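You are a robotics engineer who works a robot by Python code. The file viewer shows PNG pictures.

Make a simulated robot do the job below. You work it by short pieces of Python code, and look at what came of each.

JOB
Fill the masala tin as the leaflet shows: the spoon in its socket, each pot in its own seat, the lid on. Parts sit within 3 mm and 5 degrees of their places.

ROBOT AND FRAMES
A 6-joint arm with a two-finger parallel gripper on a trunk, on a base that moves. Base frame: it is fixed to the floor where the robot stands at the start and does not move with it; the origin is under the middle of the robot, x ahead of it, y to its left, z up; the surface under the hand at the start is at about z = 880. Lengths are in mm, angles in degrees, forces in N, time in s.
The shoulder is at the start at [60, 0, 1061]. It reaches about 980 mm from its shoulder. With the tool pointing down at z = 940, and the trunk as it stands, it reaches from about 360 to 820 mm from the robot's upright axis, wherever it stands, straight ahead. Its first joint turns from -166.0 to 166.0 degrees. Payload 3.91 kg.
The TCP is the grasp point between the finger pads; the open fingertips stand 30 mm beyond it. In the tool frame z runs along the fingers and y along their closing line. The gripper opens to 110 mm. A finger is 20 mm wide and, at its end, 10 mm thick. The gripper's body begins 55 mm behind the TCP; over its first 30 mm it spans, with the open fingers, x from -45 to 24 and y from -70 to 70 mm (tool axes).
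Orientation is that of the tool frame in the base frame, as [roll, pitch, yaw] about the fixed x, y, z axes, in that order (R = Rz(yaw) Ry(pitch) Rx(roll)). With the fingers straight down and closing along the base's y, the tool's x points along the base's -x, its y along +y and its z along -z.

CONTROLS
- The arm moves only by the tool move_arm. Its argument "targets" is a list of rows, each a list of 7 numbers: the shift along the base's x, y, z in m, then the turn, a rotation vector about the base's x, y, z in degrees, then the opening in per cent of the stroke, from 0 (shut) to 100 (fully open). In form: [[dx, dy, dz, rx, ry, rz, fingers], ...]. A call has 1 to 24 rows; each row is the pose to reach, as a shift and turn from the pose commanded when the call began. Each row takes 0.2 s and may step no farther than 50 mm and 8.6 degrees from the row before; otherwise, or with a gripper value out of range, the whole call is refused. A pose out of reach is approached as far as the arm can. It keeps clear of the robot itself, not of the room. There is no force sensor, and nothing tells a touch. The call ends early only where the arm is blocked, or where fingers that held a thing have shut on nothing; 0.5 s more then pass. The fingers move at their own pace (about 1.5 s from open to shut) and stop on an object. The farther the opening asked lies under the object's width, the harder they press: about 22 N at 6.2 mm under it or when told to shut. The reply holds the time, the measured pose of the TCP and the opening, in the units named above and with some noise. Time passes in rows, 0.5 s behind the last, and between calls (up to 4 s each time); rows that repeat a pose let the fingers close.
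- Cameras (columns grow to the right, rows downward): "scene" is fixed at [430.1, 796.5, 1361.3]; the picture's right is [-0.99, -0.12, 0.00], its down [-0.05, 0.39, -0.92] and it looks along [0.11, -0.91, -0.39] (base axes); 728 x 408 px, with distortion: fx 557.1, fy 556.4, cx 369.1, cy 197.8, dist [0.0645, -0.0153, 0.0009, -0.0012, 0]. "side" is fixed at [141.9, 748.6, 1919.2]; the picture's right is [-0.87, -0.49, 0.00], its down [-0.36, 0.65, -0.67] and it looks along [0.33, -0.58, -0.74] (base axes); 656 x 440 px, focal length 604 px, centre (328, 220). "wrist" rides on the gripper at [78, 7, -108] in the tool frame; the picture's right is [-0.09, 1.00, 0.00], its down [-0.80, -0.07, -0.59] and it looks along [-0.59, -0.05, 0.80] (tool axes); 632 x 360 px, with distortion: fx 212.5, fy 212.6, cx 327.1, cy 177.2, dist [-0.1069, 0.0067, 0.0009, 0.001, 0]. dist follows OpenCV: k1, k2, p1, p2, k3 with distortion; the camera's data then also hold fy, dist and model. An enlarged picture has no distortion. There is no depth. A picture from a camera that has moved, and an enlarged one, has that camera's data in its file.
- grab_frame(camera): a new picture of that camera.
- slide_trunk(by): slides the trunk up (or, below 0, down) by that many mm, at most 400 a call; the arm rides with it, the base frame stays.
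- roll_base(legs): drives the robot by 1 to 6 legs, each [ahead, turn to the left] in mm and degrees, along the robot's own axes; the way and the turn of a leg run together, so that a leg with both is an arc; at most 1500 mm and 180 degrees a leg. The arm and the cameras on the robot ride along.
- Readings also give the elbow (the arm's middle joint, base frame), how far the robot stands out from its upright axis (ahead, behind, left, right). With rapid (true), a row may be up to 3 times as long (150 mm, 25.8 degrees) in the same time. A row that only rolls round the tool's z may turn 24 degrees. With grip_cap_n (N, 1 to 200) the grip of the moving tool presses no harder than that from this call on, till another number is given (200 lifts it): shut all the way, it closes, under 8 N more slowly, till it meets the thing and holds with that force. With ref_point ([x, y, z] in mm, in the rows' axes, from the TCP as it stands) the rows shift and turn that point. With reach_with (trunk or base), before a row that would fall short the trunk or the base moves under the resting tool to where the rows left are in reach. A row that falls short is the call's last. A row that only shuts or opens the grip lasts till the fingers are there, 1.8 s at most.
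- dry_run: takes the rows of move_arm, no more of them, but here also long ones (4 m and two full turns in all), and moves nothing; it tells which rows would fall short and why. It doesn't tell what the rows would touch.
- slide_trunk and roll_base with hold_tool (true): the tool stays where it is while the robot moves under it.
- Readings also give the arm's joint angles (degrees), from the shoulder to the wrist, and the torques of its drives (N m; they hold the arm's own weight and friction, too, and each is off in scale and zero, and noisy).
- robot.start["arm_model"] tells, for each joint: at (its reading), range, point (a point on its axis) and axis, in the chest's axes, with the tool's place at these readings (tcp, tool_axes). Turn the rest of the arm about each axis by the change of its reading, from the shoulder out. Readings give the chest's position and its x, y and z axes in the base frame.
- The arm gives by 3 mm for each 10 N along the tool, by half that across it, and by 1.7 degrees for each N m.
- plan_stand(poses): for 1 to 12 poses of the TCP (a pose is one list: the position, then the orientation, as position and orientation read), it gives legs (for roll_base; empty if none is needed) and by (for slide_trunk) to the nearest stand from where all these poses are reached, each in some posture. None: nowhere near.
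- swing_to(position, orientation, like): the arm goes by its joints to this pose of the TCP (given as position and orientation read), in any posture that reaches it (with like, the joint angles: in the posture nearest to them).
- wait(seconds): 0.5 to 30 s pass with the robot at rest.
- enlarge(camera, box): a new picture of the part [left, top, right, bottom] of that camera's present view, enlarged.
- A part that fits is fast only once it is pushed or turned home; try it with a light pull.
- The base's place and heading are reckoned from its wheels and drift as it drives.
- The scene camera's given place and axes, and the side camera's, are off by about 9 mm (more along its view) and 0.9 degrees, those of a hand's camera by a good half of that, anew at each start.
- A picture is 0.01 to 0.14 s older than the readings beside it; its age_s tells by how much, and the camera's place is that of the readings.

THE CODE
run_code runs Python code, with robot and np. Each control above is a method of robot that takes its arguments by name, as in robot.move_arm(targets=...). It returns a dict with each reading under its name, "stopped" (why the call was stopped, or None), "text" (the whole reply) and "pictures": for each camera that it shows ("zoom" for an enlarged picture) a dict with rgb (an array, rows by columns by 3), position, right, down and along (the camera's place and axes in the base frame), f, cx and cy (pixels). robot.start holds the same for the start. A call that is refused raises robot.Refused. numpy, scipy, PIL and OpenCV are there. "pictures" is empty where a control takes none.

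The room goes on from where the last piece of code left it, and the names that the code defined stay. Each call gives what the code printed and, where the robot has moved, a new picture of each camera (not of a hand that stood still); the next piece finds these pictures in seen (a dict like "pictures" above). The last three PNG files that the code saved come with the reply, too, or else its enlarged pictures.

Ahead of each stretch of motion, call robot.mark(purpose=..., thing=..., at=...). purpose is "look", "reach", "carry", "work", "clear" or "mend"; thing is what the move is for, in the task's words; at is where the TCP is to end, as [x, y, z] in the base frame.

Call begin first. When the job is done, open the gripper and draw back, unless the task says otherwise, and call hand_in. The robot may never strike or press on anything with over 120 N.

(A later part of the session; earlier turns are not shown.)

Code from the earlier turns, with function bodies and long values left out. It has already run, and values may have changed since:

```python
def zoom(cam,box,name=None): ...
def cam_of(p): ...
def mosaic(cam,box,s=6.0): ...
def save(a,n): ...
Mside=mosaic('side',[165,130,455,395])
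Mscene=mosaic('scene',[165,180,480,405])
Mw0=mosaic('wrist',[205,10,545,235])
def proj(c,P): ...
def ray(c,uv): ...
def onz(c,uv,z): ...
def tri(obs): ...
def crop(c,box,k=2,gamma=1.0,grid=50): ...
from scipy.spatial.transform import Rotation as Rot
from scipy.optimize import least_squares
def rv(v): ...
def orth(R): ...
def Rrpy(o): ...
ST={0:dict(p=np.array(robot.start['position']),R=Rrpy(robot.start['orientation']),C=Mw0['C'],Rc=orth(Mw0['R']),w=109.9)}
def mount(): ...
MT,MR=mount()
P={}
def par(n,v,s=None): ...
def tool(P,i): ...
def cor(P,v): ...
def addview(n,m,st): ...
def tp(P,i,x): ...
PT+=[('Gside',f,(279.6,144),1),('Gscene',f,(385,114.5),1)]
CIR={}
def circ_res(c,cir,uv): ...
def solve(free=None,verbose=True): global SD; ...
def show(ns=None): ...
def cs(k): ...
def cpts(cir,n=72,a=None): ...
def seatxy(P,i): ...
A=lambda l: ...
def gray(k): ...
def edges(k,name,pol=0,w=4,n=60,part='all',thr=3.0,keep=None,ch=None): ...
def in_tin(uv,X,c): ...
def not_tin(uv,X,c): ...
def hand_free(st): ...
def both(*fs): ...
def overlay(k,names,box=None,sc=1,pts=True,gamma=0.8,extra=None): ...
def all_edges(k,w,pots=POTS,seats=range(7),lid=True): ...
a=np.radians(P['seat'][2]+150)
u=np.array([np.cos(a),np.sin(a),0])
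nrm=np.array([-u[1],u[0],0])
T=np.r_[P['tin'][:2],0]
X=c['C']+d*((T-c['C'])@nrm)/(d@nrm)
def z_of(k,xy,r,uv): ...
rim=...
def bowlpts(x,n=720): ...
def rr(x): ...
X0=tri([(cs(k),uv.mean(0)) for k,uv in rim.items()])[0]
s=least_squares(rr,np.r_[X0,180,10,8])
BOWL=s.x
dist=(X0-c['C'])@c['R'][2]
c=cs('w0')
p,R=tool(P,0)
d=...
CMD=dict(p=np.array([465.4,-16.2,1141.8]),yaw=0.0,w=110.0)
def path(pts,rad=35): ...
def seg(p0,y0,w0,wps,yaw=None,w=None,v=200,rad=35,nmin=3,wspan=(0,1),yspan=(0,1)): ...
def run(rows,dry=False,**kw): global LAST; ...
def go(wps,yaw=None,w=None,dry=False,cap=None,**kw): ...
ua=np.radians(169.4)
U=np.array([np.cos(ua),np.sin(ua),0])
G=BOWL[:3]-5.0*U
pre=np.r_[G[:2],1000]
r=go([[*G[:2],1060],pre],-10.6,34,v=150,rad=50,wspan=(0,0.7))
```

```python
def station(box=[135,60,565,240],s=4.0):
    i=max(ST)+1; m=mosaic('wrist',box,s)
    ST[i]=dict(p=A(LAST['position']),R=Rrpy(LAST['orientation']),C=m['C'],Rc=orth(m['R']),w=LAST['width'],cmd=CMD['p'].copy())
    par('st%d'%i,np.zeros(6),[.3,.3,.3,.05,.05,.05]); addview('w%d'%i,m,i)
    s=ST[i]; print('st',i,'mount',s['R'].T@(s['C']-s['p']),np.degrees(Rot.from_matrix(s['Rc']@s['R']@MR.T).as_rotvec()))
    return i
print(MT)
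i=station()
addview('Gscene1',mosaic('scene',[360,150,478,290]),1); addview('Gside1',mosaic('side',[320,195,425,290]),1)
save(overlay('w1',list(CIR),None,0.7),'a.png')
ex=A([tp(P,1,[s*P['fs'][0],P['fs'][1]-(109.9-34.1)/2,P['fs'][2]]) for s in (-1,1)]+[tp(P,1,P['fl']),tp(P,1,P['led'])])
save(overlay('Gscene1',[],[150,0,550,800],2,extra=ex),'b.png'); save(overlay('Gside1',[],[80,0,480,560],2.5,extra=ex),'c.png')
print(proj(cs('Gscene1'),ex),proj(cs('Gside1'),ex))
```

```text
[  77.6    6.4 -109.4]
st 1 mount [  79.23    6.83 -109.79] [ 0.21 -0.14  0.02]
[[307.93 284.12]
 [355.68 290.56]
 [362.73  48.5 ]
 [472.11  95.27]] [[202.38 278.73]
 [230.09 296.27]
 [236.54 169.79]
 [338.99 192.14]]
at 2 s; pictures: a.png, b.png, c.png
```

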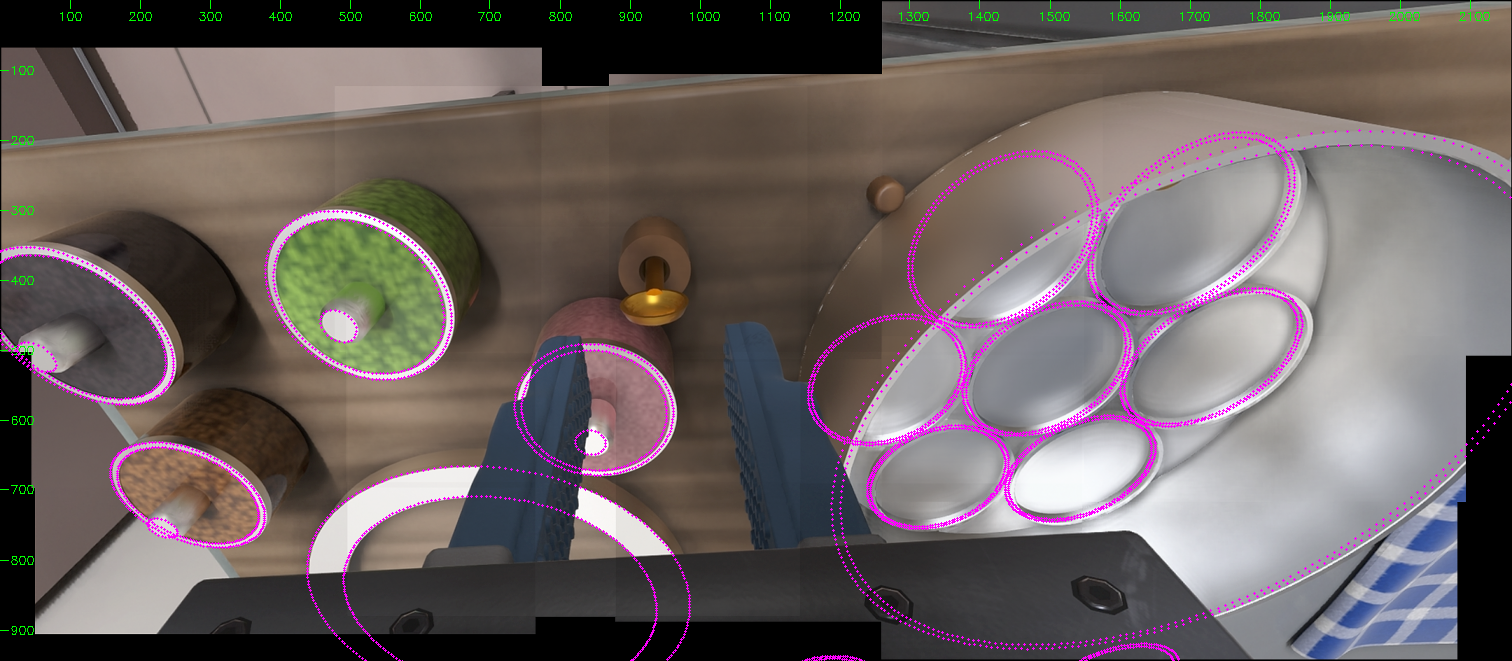

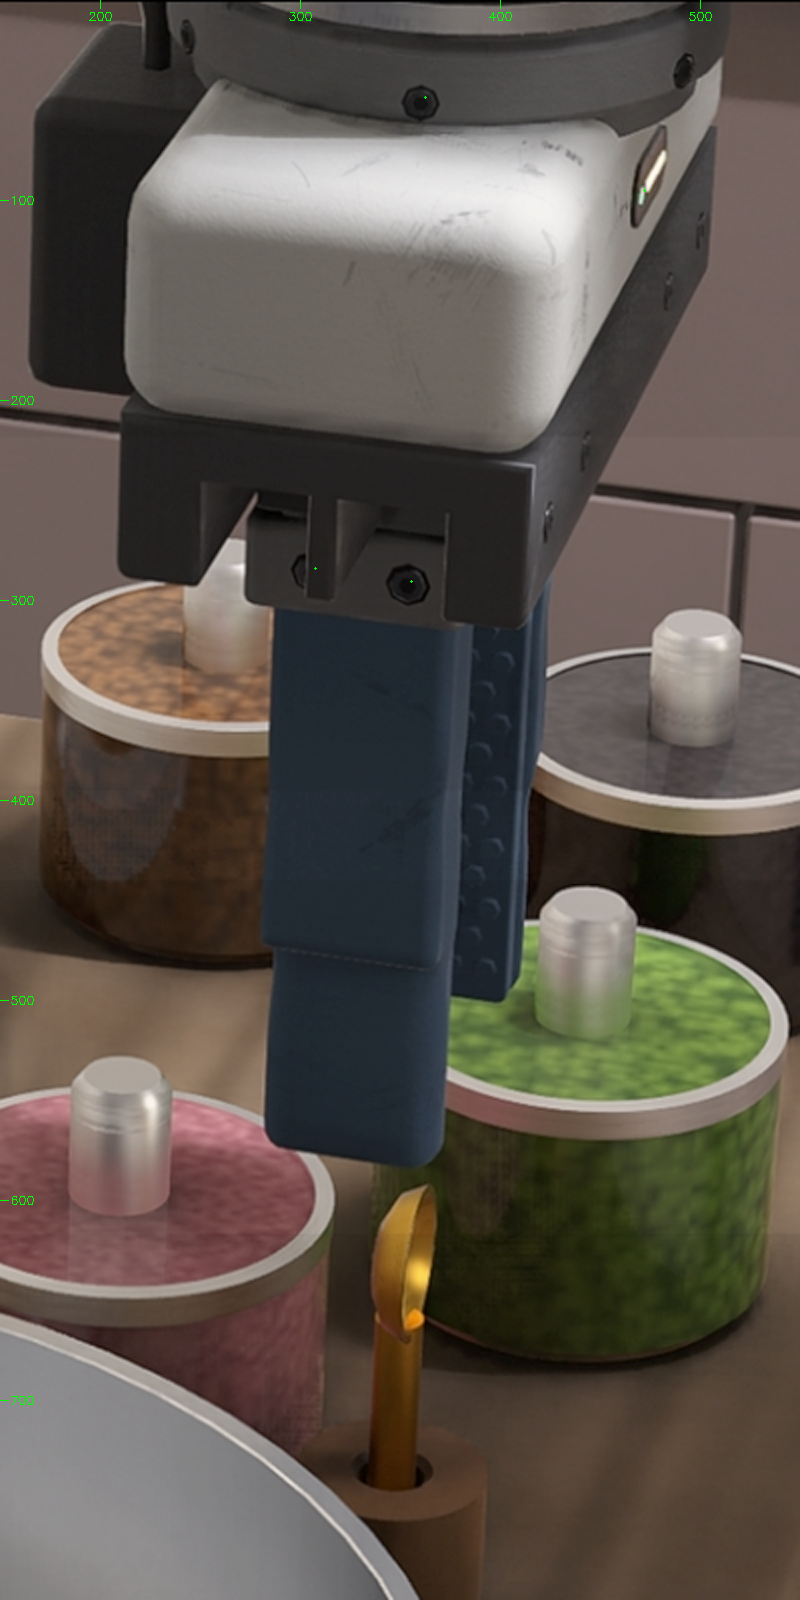

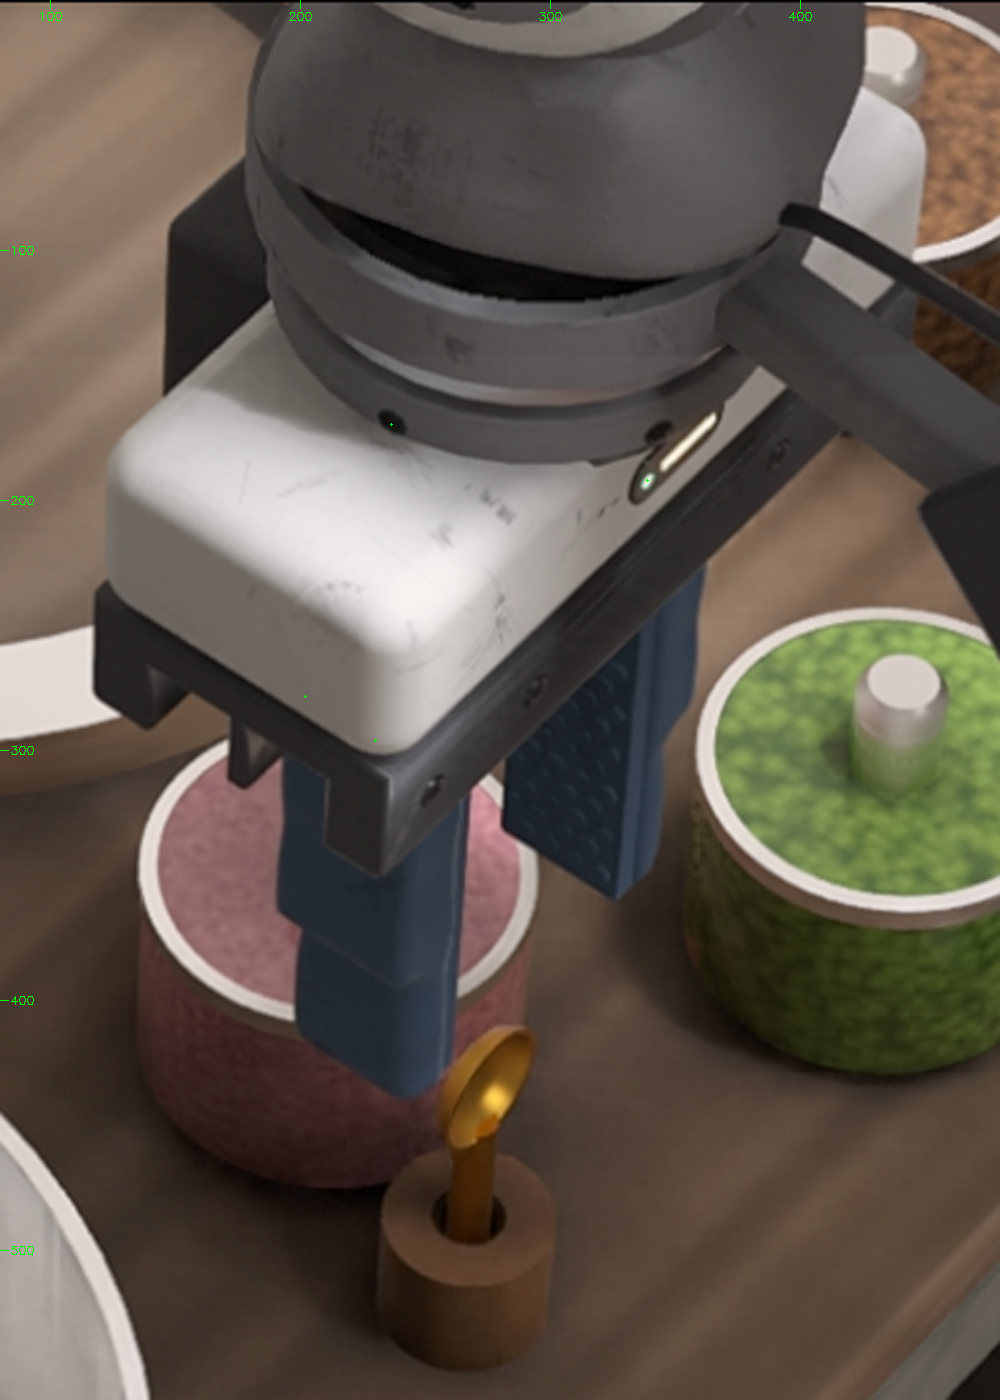

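```python
dw=(109.9-34.1)/2
PT+=[('Gscene1',lambda P:tp(P,1,P['fl']),(360.3,51.2),1),('Gscene1',lambda P:tp(P,1,P['fs']-[0,dw,0]),(354,292),1),('Gscene1',lambda P:tp(P,1,P['led']),(471,98.3),1),
('Gside1',lambda P:tp(P,1,P['fl']),(236.6,168.8),1),('Gside1',lambda P:tp(P,1,P['led']),(339.2,192.6),1),
('Gside1',lambda P:tp(P,1,(P['pad']-[0,dw,0])*[1,-1,1]),(326,360.2),1.5),('Gside1',lambda P:tp(P,1,(P['pad']-[0,dw,0])*[-1,-1,1]),(280.4,331.6),1.5)]
for w in (9,5,3):
    all_edges('w1',w,pots=['green','pink','brown','black'],seats=[] if w>5 else range(7))
    solve()
show()
for i in ST: print(i,tool(P,i)[0],ST[i]['p'],Rot.from_matrix(tool(P,i)[1]).as_euler('xyz',degrees=True))
save(overlay('w1',list(CIR),None,0.8),'a.png')
addview('w1z',mosaic('wrist',[280,95,383,153],6),1)
s=least_squares(rr,BOWL); BOWL=s.x; print(BOWL)
save(overlay('w1z',[],None,2,extra=bowlpts(BOWL,40)),'b.png')
```

```text
rms 0.5344322697038565 it 2
rms 0.5644000350931447 it 1
rms 0.5707750397208242 it 1
side [ 0.43 -4.16  0.54  0.07  0.22  0.41] +- [1.29 0.77 3.06 0.03 0.06 0.06]
scene [-4.34 -5.3  17.83  1.04 -0.1   0.53] +- [1.08 0.67 2.13 0.02 0.08 0.04]
wrist [-1.53 -1.93  6.25  0.02  0.18  0.36] +- [0.13 0.34 0.64 0.04 0.06 0.07]
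st0 [-0.12  0.69  0.19  0.07 -0.01 -0.  ] +- [0.23 0.3  0.28 0.03 0.03 0.03]
yellow [706.33 229.78] +- [0.74 0.71]
white [708.88 153.29] +- [0.73 0.6 ]
red [679.07  86.43] +- [0.64 0.47]
pink [484.15  24.12] +- [0.28 0.3 ]
green [425.31 -32.66] +- [0.31 0.33]
brown [ 480.8  -142.21] +- [0.41 0.52]
black [ 410.55 -125.94] +- [0.4  0.49]
zknob [948.71] +- [0.71]
lid [609.68 -70.67] +- [0.52 0.45]
zlidknob [930.32] +- [1.03]
pad [ 9.72 55.78 29.99] +- [0.12 0.22 0.49]
scr [ 23.18  46.08  25.24 -64.04] +- [0.27 0.25 0.17 0.65]
led [ 24.38   6.4  -87.96] +- [0.23 0.13 0.66]
fs [  5.48  71.54 -48.67] +- [0.12 0.46 0.64]
fl [   3.91   32.38 -105.95] +- [0.2  0.42 0.72]
L0 [ 848.16 -204.26 1118.34] +- [1.38 1.67 0.97]
L1 [ 719.71 -180.55  890.83] +- [0.97 1.01 1.02]
L2 [792.8  214.82 891.71] +- [1.24 1.33 1.34]
L3 [ 832.74   71.25 1004.81] +- [1.28 1.32 1.06]
L4 [ 808.2   -60.39 1005.25] +- [1.24 1.48 1.08]
pot [932.41  27.69  25.37] +- [0.7  0.07 0.07]
rknob [5.] +- [10000.]
tin [531.03 191.37 959.68  95.42  92.45] +- [0.37 0.54 0.68 0.25 0.24]
lidr [904.76  99.64  82.  ] +- [0.74 0.26 0.22]
seat [901.6   60.9   19.61  30.13  28.77] +- [0.74 0.16 0.09 0.08 0.08]
st1 [ 0.1  -0.58 -0.2  -0.04  0.03  0.01] +- [0.22 0.3  0.29 0.03 0.03 0.03]
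0 [ 465.08  -15.51 1141.69] [ 465.2  -16.2 1141.5] [179.93   0.01 180.  ]
1 [ 448.76   54.14 1000.38] [449.7  53.8 999.9] [-179.83    0.1   169.61]
[444.67  54.94 941.91 169.3    9.84  10.15]
at 2 s; pictures: a.png, b.png
```

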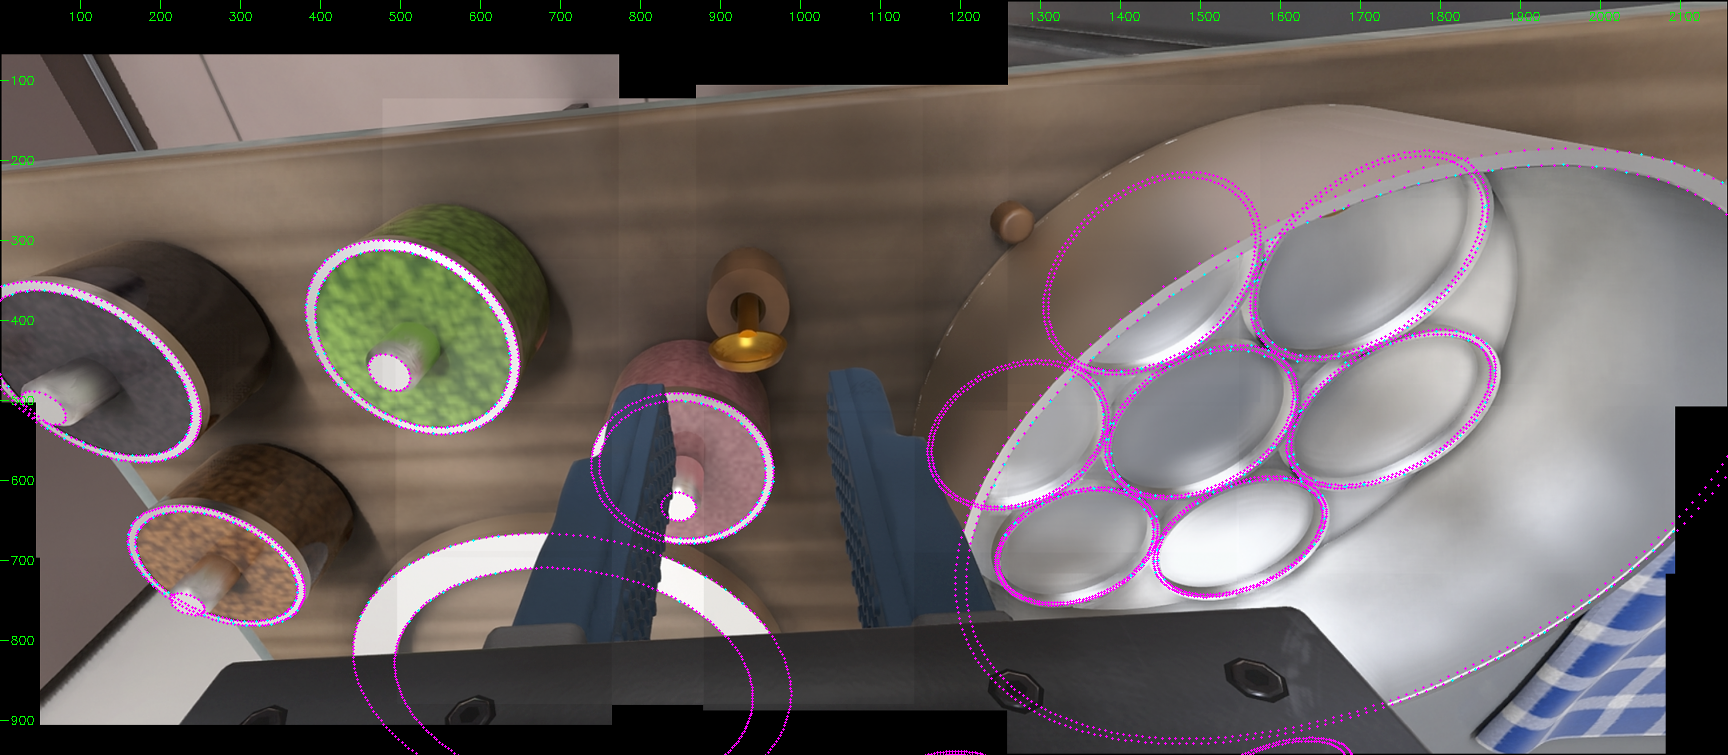

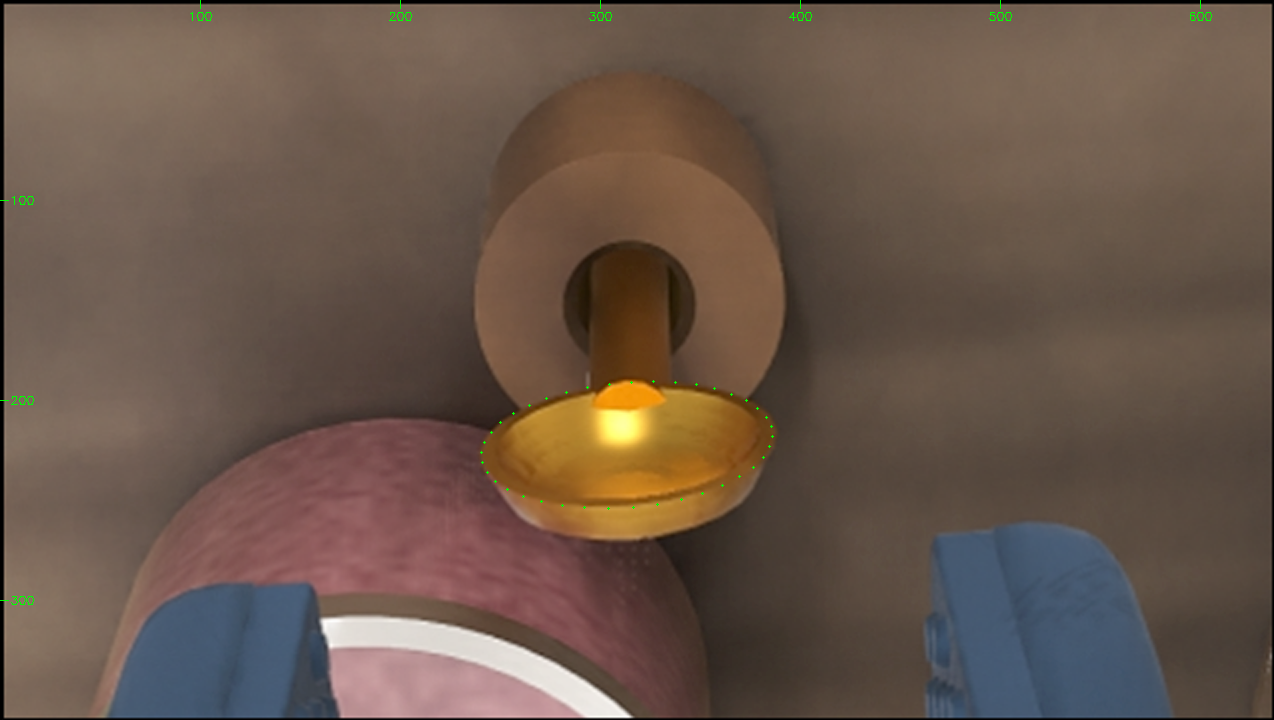

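```python
off=tool(P,1)[0]-ST[1]['cmd']; print(off)
G=BOWL[:3]-5.0*U; G[2]=965.8
robot.mark(purpose='reach',thing='spoon',at=(G-off).tolist())
rows=seg(CMD['p'],CMD['yaw'],CMD['w'],[G-off],w=28,v=70)
rows.append((G-off,CMD['yaw'],0))
r=run(rows,grip_cap_n=10)
i=station([200,70,520,215])
save(overlay('w%d'%i,list(CIR),None,1,extra=bowlpts(BOWL,40)),'a.png')
z=zoom('scene',[365,225,470,295],'b.png')
```

```text
[-0.94  0.69  0.38]
5 rows; t 4.4 stopped None cmd [450.52  53.32 965.42] -10.6 pos [450.4, 53.2, 966.3] [-179.7, -0.2, 169.5] w 18.6 tq [0.28, -19.1, -0.65, -8.86, -0.1, -0.01, -0.07]
st 2 mount [  79.17    6.39 -108.36] [ 0.08 -0.23  0.07]
at 4 s; pictures: scene, wrist, side, a.png, b.png
```

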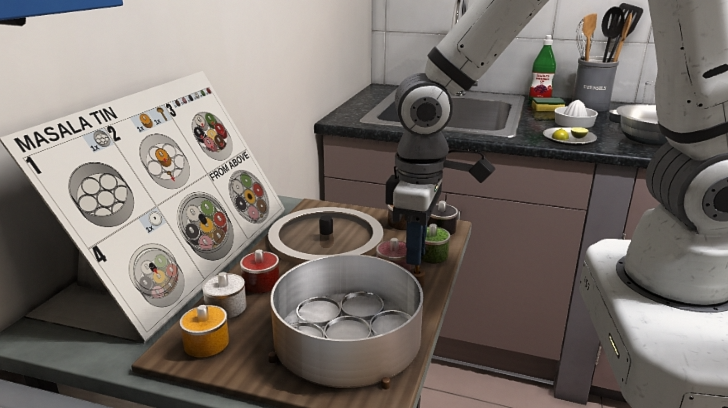

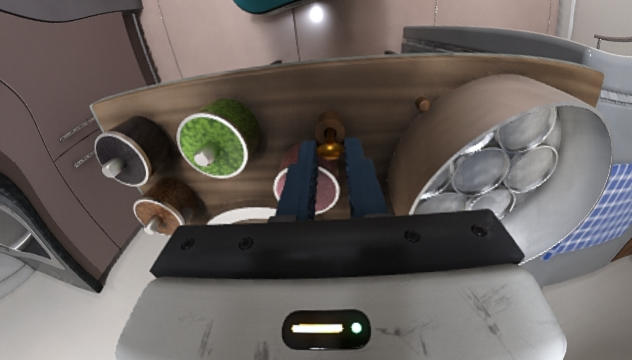

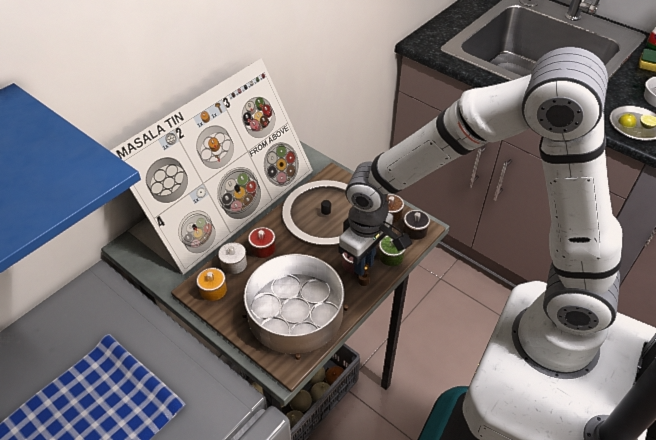

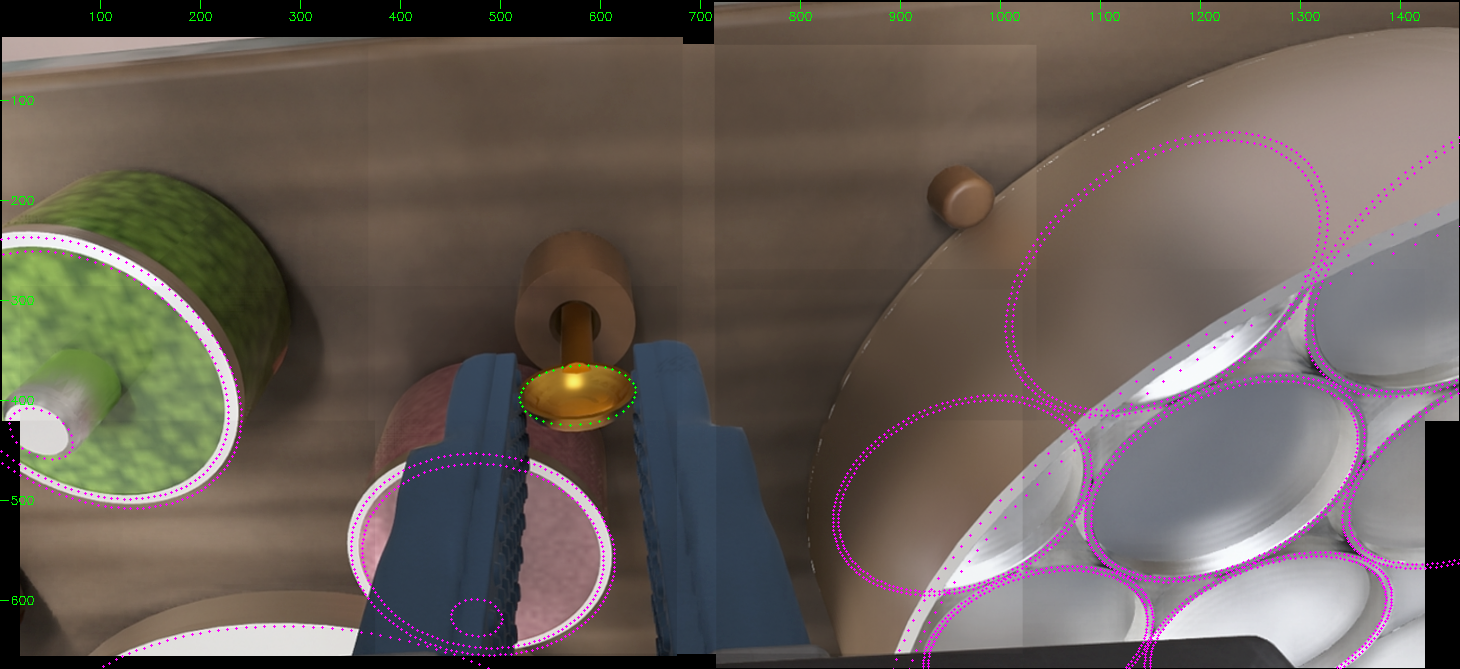

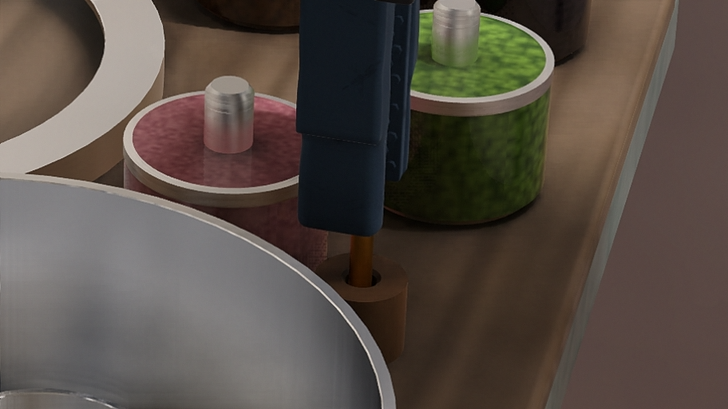

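```python
R0=Rrpy([180,0,180])
ST[0]['cmd']=A([465.4,-16.2,1141.8]); ST[0]['yaw']=0; ST[1]['yaw']=ST[2]['yaw']=-10.6
old={i:tool(P,i) for i in ST}
def tool(P,i):
    s=ST[i]; d=P['st%d'%i]
    if 'Rn' not in s: s['Rn']=rv([0,0,s['yaw']])@R0
    return s['cmd']+d[:3],rv(d[3:])@s['Rn']
def st_prior(i):
    s=ST[i]; Rn=rv([0,0,s['yaw']])@R0
    m=np.r_[(s['p']-s['cmd'])*0.5,np.degrees(Rot.from_matrix(s['R']@Rn.T).as_rotvec())*0.7]
    par('st%d'%i,m,[.5,.5,.5,.15,.15,.15]); return Rn
for i in ST:
    Rn=st_prior(i); P['st%d'%i]=np.r_[old[i][0]-ST[i]['cmd'],np.degrees(Rot.from_matrix(old[i][1]@Rn.T).as_rotvec())]
def station(box=[135,60,565,240],s=4.0):
    i=max(ST)+1; m=mosaic('wrist',box,s)
    ST[i]=dict(p=A(LAST['position']),R=Rrpy(LAST['orientation']),C=m['C'],Rc=orth(m['R']),w=LAST['width'],cmd=CMD['p'].copy(),yaw=CMD['yaw'])
    st_prior(i); addview('w%d'%i,m,i); return i
for w in (10,5,3):
    all_edges('w2',w,pots=['green','pink'],seats=[] if w>5 else range(7)); solve(['st2'])
solve(); show(['st0','st1','st2','wrist','tin','seat','pot'])
def socket():
    c=cs('w0'); a=np.radians(P['seat'][2]+150); u=np.array([np.cos(a),np.sin(a),0]); nrm=np.array([-u[1],u[0],0])
    d=ray(c,(1881.5,672.5)); T=np.r_[P['tin'][:2],0]; X=c['C']+d*((T-c['C'])@nrm)/(d@nrm); print('socket',X,(X-T)@u); return X
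SOCK=socket()
H=SOCK-3.0*U-P['st2'][:3]; H[2]=1042
robot.mark(purpose='carry',thing='spoon',at=[float(H[0]),float(H[1]),967.0])
p=CMD['p']
r=go([[p[0],p[1],1058],[H[0],H[1],1058],H],v=160,rad=35)
i=station([170,40,490,215])
addview('sc3',mosaic('scene',[355,215,474,345]),i); addview('si3',mosaic('side',[270,235,377,350]),i); addview('w3z',mosaic('wrist',[280,95,383,175],6),i)
save(overlay('w3',list(CIR),None,1),'a.png'); save(overlay('sc3',[],None,1.5),'b.png'); save(overlay('si3',[],None,1.5),'c.png')
```

```text
rms 0.5647930484620786 it 1
rms 0.5952605244101584 it 1
rms 0.5930826389763263 it 0
rms 0.5868239637997826 it 1
st0 [ 0.08 -0.11 -0.31  0.17  0.08 -0.08] +- [0.32 0.34 0.42 0.06 0.09 0.08]
st1 [-0.35 -0.07  0.28 -0.08  0.02  0.12] +- [0.3  0.31 0.32 0.06 0.08 0.08]
st2 [ 0.03  0.41  0.24 -0.13  0.12  0.12] +- [0.31 0.32 0.37 0.07 0.09 0.09]
wrist [-1.37 -2.22  6.44  0.13  0.26  0.38] +- [0.15 0.4  0.69 0.09 0.07 0.07]
tin [531.83 190.34 959.49  95.37  92.39] +- [0.48 0.58 0.7  0.28 0.28]
seat [901.42  60.88  19.51  30.09  28.78] +- [0.76 0.18 0.11 0.09 0.09]
pot [932.21  27.67  25.36] +- [0.73 0.08 0.08]
socket [453.73 204.81 917.24] 79.4314381402423
12 rows; t 7.2 stopped None cmd [ 456.65  203.85 1042.  ] -10.6 pos [458.0, 202.9, 1041.3] [-180.0, 0.0, 169.4] w 18.6 tq [0.19, -21.82, -0.56, -9.87, 0.05, -0.12, -0.15]
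at 7 s; pictures: scene, wrist, side, a.png, b.png, c.png
```

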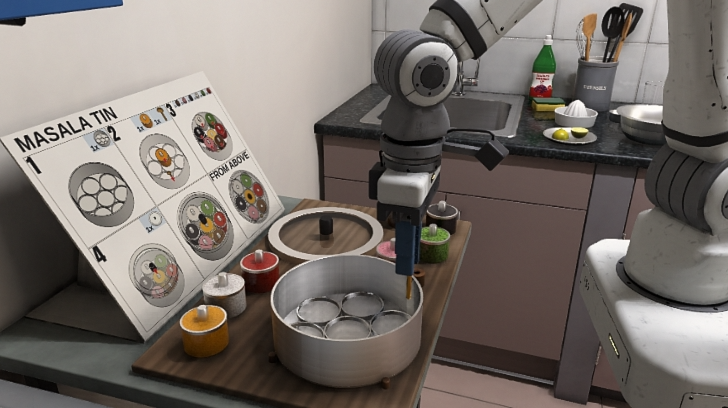

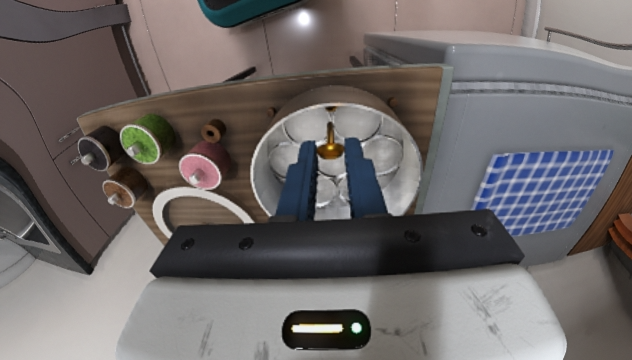

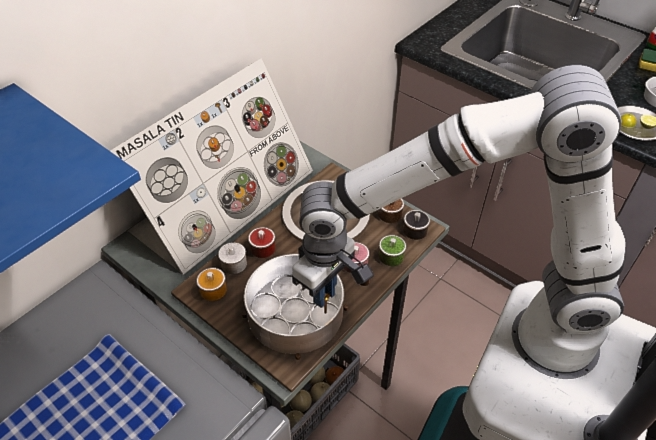

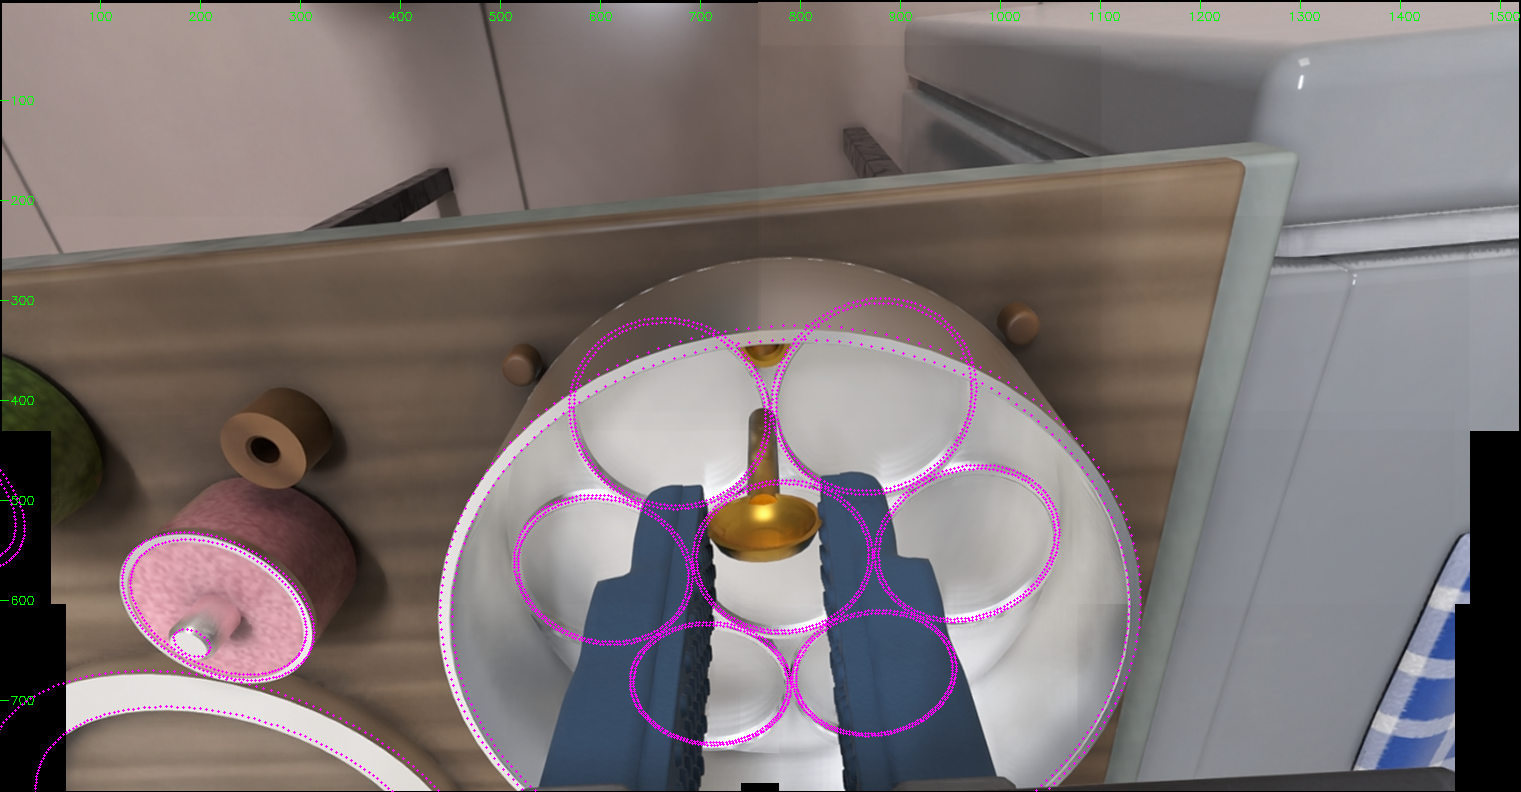

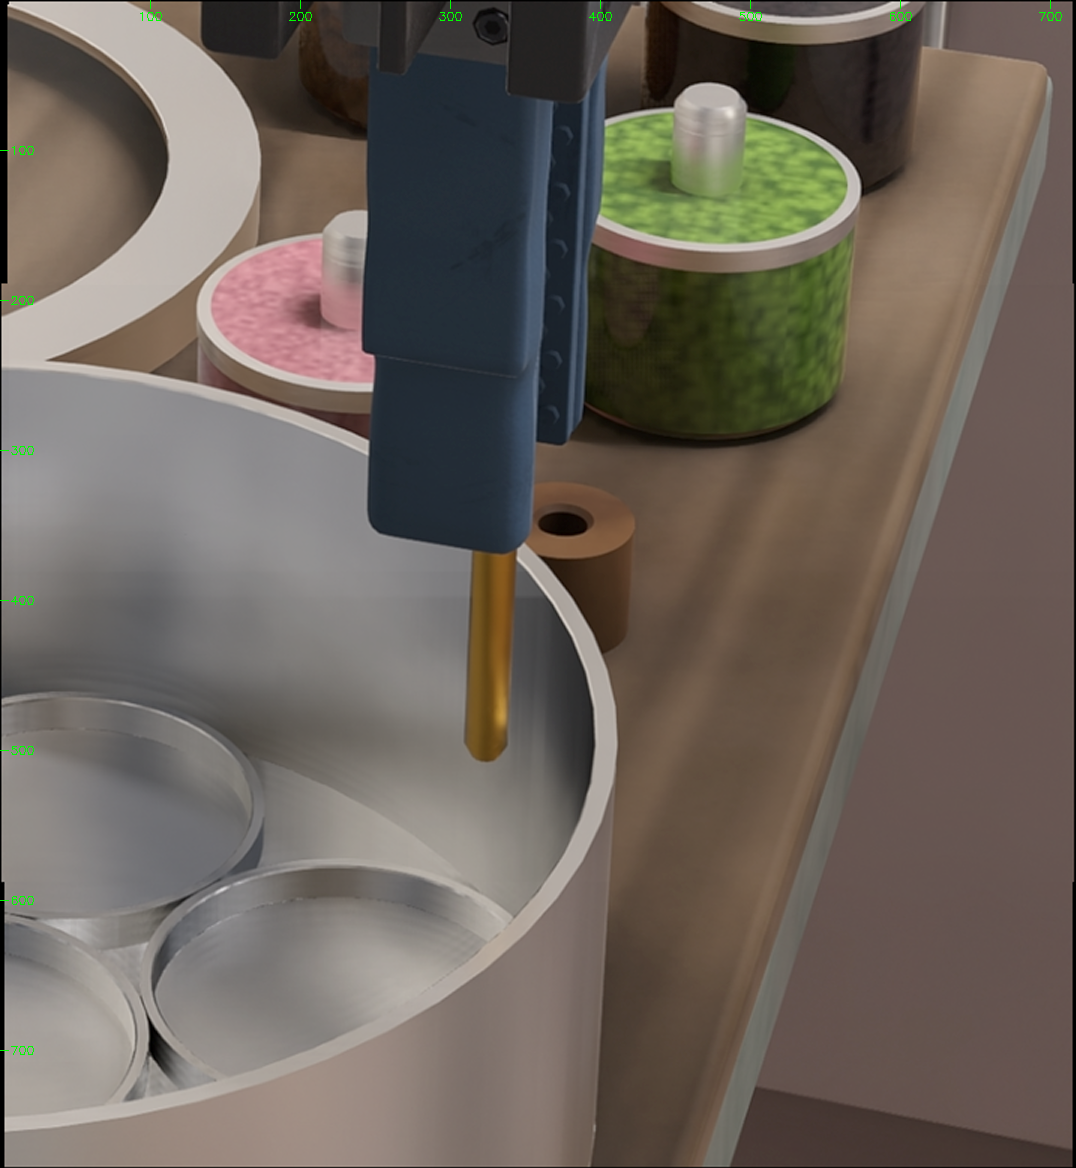

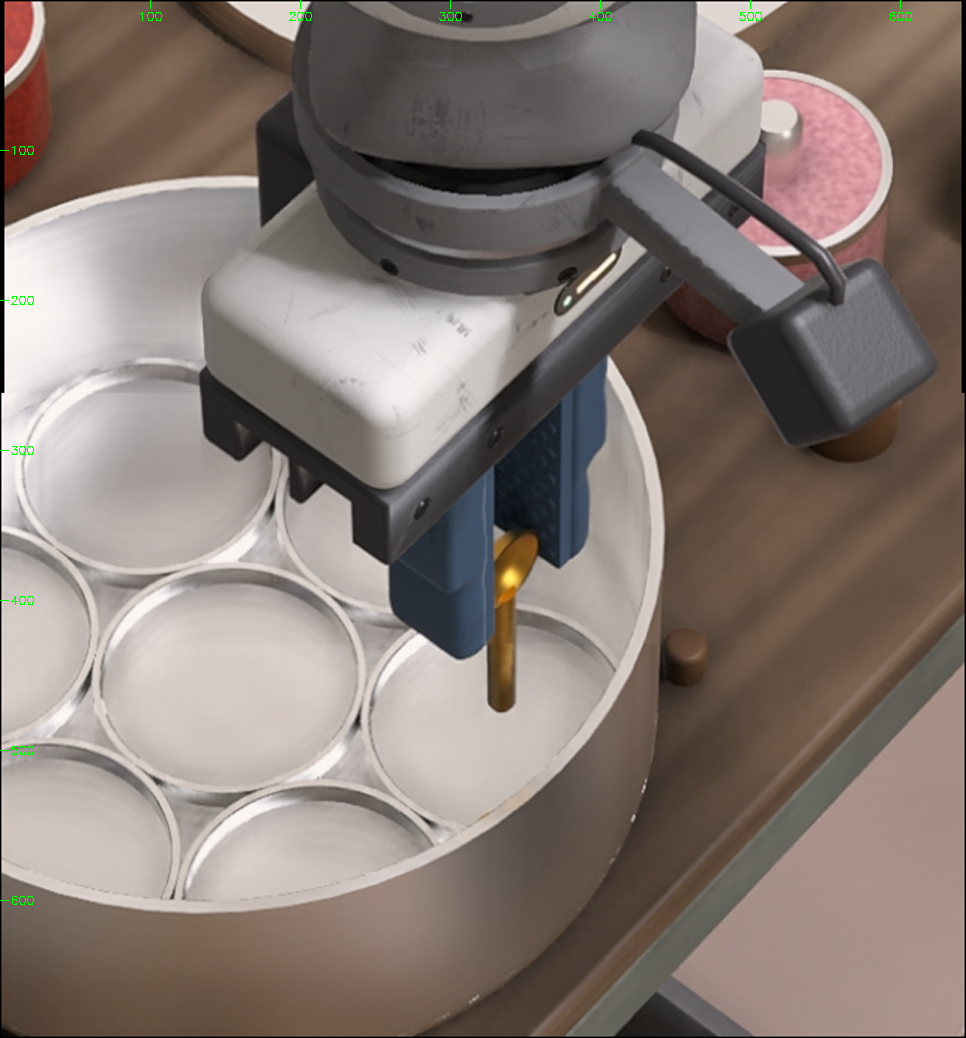

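```python
PT+=[('si3',lambda P:tp(P,3,P['fl']),A((389.5,267))/1.5,1),('si3',lambda P:tp(P,3,P['led']),A((567.5,301))/1.5,1),('sc3',lambda P:tp(P,3,P['fs']-[0,(109.9-18.6)/2,0]),A((492,26))/1.5,1.5)]
for w in (7,4,3):
    all_edges('w3',w,pots=['pink'],seats=[] if w>5 else range(7)); solve(['st3'])
par('sock',[*SOCK,4.4,7.0])
CIR['sock_i']=lambda P:tuple(P['sock'][:4]); CIR['sock_o']=lambda P:(*P['sock'][:3],P['sock'][4])
def in_tin2(uv,X,c):
    d=onz(c,uv,P['tin'][2])[:2]-P['tin'][:2]; return np.hypot(*d)<P['tin'][4]-0.7
for it in range(2):
    edges('w0','sock_i',1,4,24,keep=in_tin2); edges('w0','sock_o',1,4,30,part='far',keep=in_tin2,ch=2); edges('w3z','sock_o',1,5,40,keep=in_tin2,ch=2)
    solve()
show(['st0','st1','st2','st3','wrist','tin','seat','pot','sock'])
d=P['sock'][:2]-P['tin'][:2]; print(np.hypot(*d),np.degrees(np.arctan2(d[1],d[0])))
tip=tri([(cs('sc3'),A((486,741))/1.5),(cs('si3'),A((501.5,699))/1.5)]); print('stem shoulder',tip)
tip=tip[0]
cc=[(*tip[:2],tip[2]+dz,3) for dz in (0,37)]+[(*tip[:2],tip[2]-2,1.8)]
save(overlay('w3z',['sock_i','sock_o']+cc,[200,20,440,440],3),'a.png'); save(overlay('w0',['sock_i','sock_o'],[1780,610,1960,740],5),'b.png'); save(overlay('sc3',cc,[270,330,390,530],4),'c.png')
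```

```text
rms 0.5937310708494823 it 1
rms 0.5956040434839022 it 1
rms 0.5957969920482566 it 1
rms 0.5990100728522871 it 1
rms 0.60495616721716 it 1
st0 [ 0.06 -0.09 -0.14  0.14  0.04 -0.1 ] +- [0.3  0.34 0.35 0.06 0.08 0.07]
st1 [-0.33 -0.11  0.46 -0.1  -0.02  0.1 ] +- [0.26 0.27 0.28 0.06 0.08 0.07]
st2 [ 0.05  0.36  0.42 -0.16  0.09  0.1 ] +- [0.27 0.27 0.32 0.07 0.08 0.07]
st3 [ 0.66 -0.43 -0.92  0.12  0.11  0.04] +- [0.33 0.38 0.28 0.06 0.08 0.07]
wrist [-1.39 -2.11  6.39  0.09  0.25  0.38] +- [0.15 0.39 0.62 0.08 0.06 0.07]
tin [531.81 190.24 959.77  95.35  92.37] +- [0.37 0.39 0.68 0.22 0.21]
seat [901.69  60.85  19.49  30.06  28.79] +- [0.71 0.14 0.1  0.07 0.07]
pot [932.49  27.66  25.36] +- [0.69 0.07 0.06]
sock [453.61 205.12 917.02   4.45   7.44] +- [0.35 0.41 0.73 0.08 0.1 ]
79.59856957309039 169.22821148869787
stem shoulder (array([454.4 , 203.82, 968.85]), [0.11133087941614397, 0.11133087941613756])
at 7 s; pictures: a.png, b.png, c.png
```

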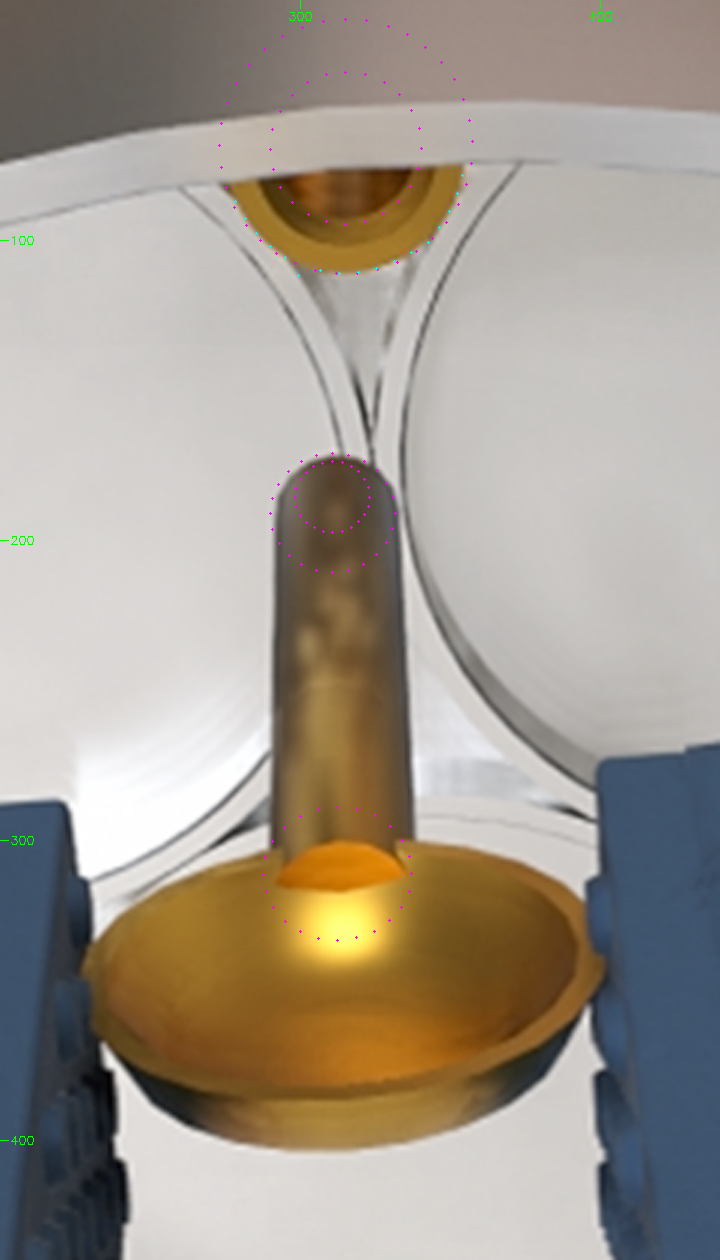

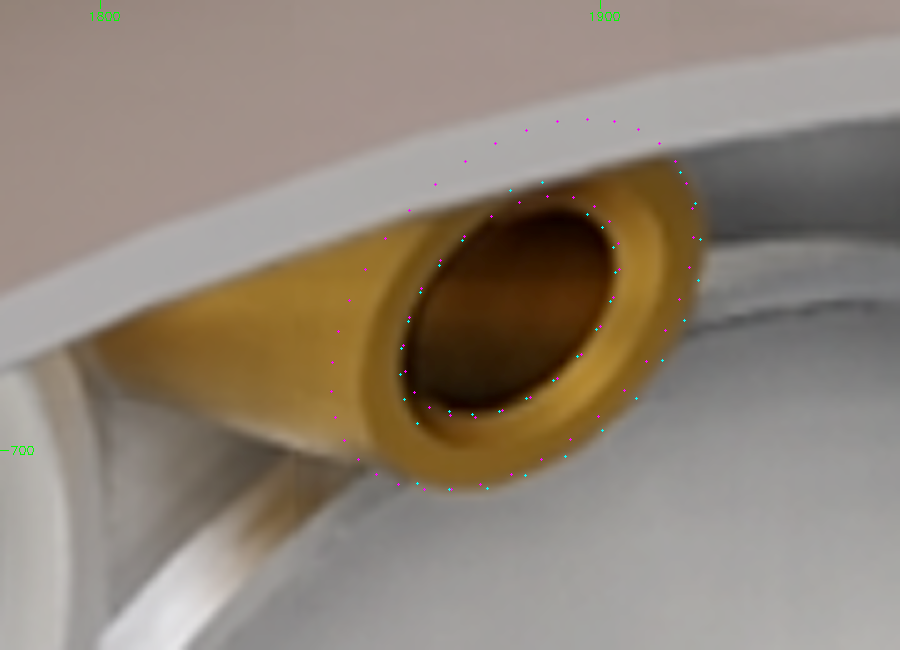

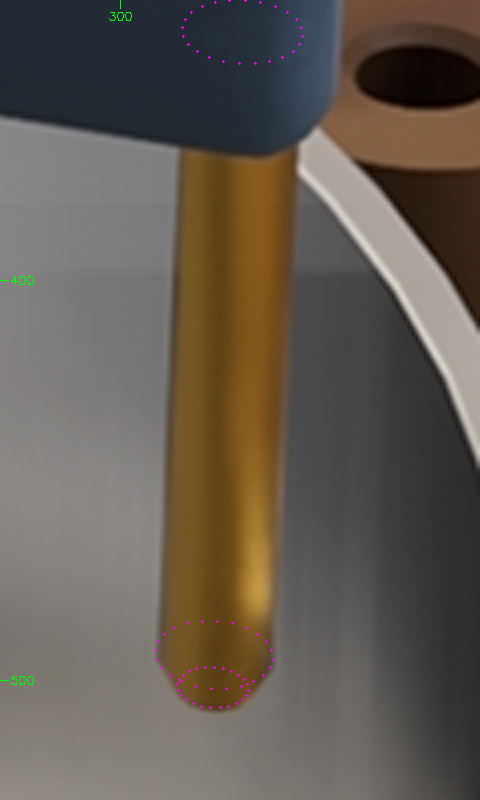

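```python
T=CMD['p']+[-0.55,0.8,0]; T[2]=971.3
robot.mark(purpose='carry',thing='spoon',at=T.tolist())
r=go([[T[0],T[1],1015],T],v=60)
def locate(box=[200,60,520,215],pots=[],seats=range(7),lid=True,s=4.0):
    i=station(box,s); k='w%d'%i
    for w in (8,4,3):
        all_edges(k,w,pots=pots,seats=[] if w>5 else seats,lid=lid); solve(['st%d'%i],False)
    print('st',i,P['st%d'%i],'+-',SD['st%d'%i],'tool',tool(P,i)[0]); return i
i=locate([140,60,470,215],['pink'])
addview('w4z',mosaic('wrist',[280,110,383,190],6),i)
p,R=tool(P,i); p3,R3=tool(P,3); print('tip',p+R@R3.T@(tip+[0,0.2,-2]-p3),P['sock'])
save(overlay('w%d'%i,list(CIR),None,1),'a.png'); save(overlay('w4z',[],None,2),'b.png'); z=zoom('side',[280,280,380,350],'c.png')
```

```text
9 rows; t 9.2 stopped None cmd [456.1  204.65 971.3 ] -10.6 pos [456.4, 205.1, 971.3] [-180.0, 0.0, 169.4] w 18.6 tq [0.19, -23.17, -0.76, -8.87, -0.14, -0.11, -0.06]
st 4 [-0.25  0.12 -0.18 -0.04  0.1   0.06] +- [0.07 0.09 0.14 0.04 0.06 0.04] tool [455.85 204.77 971.12]
tip [452.96 205.15 896.89] [453.61 205.12 917.02   4.45   7.44]
at 9 s; pictures: scene, wrist, side, a.png, b.png, c.png
```

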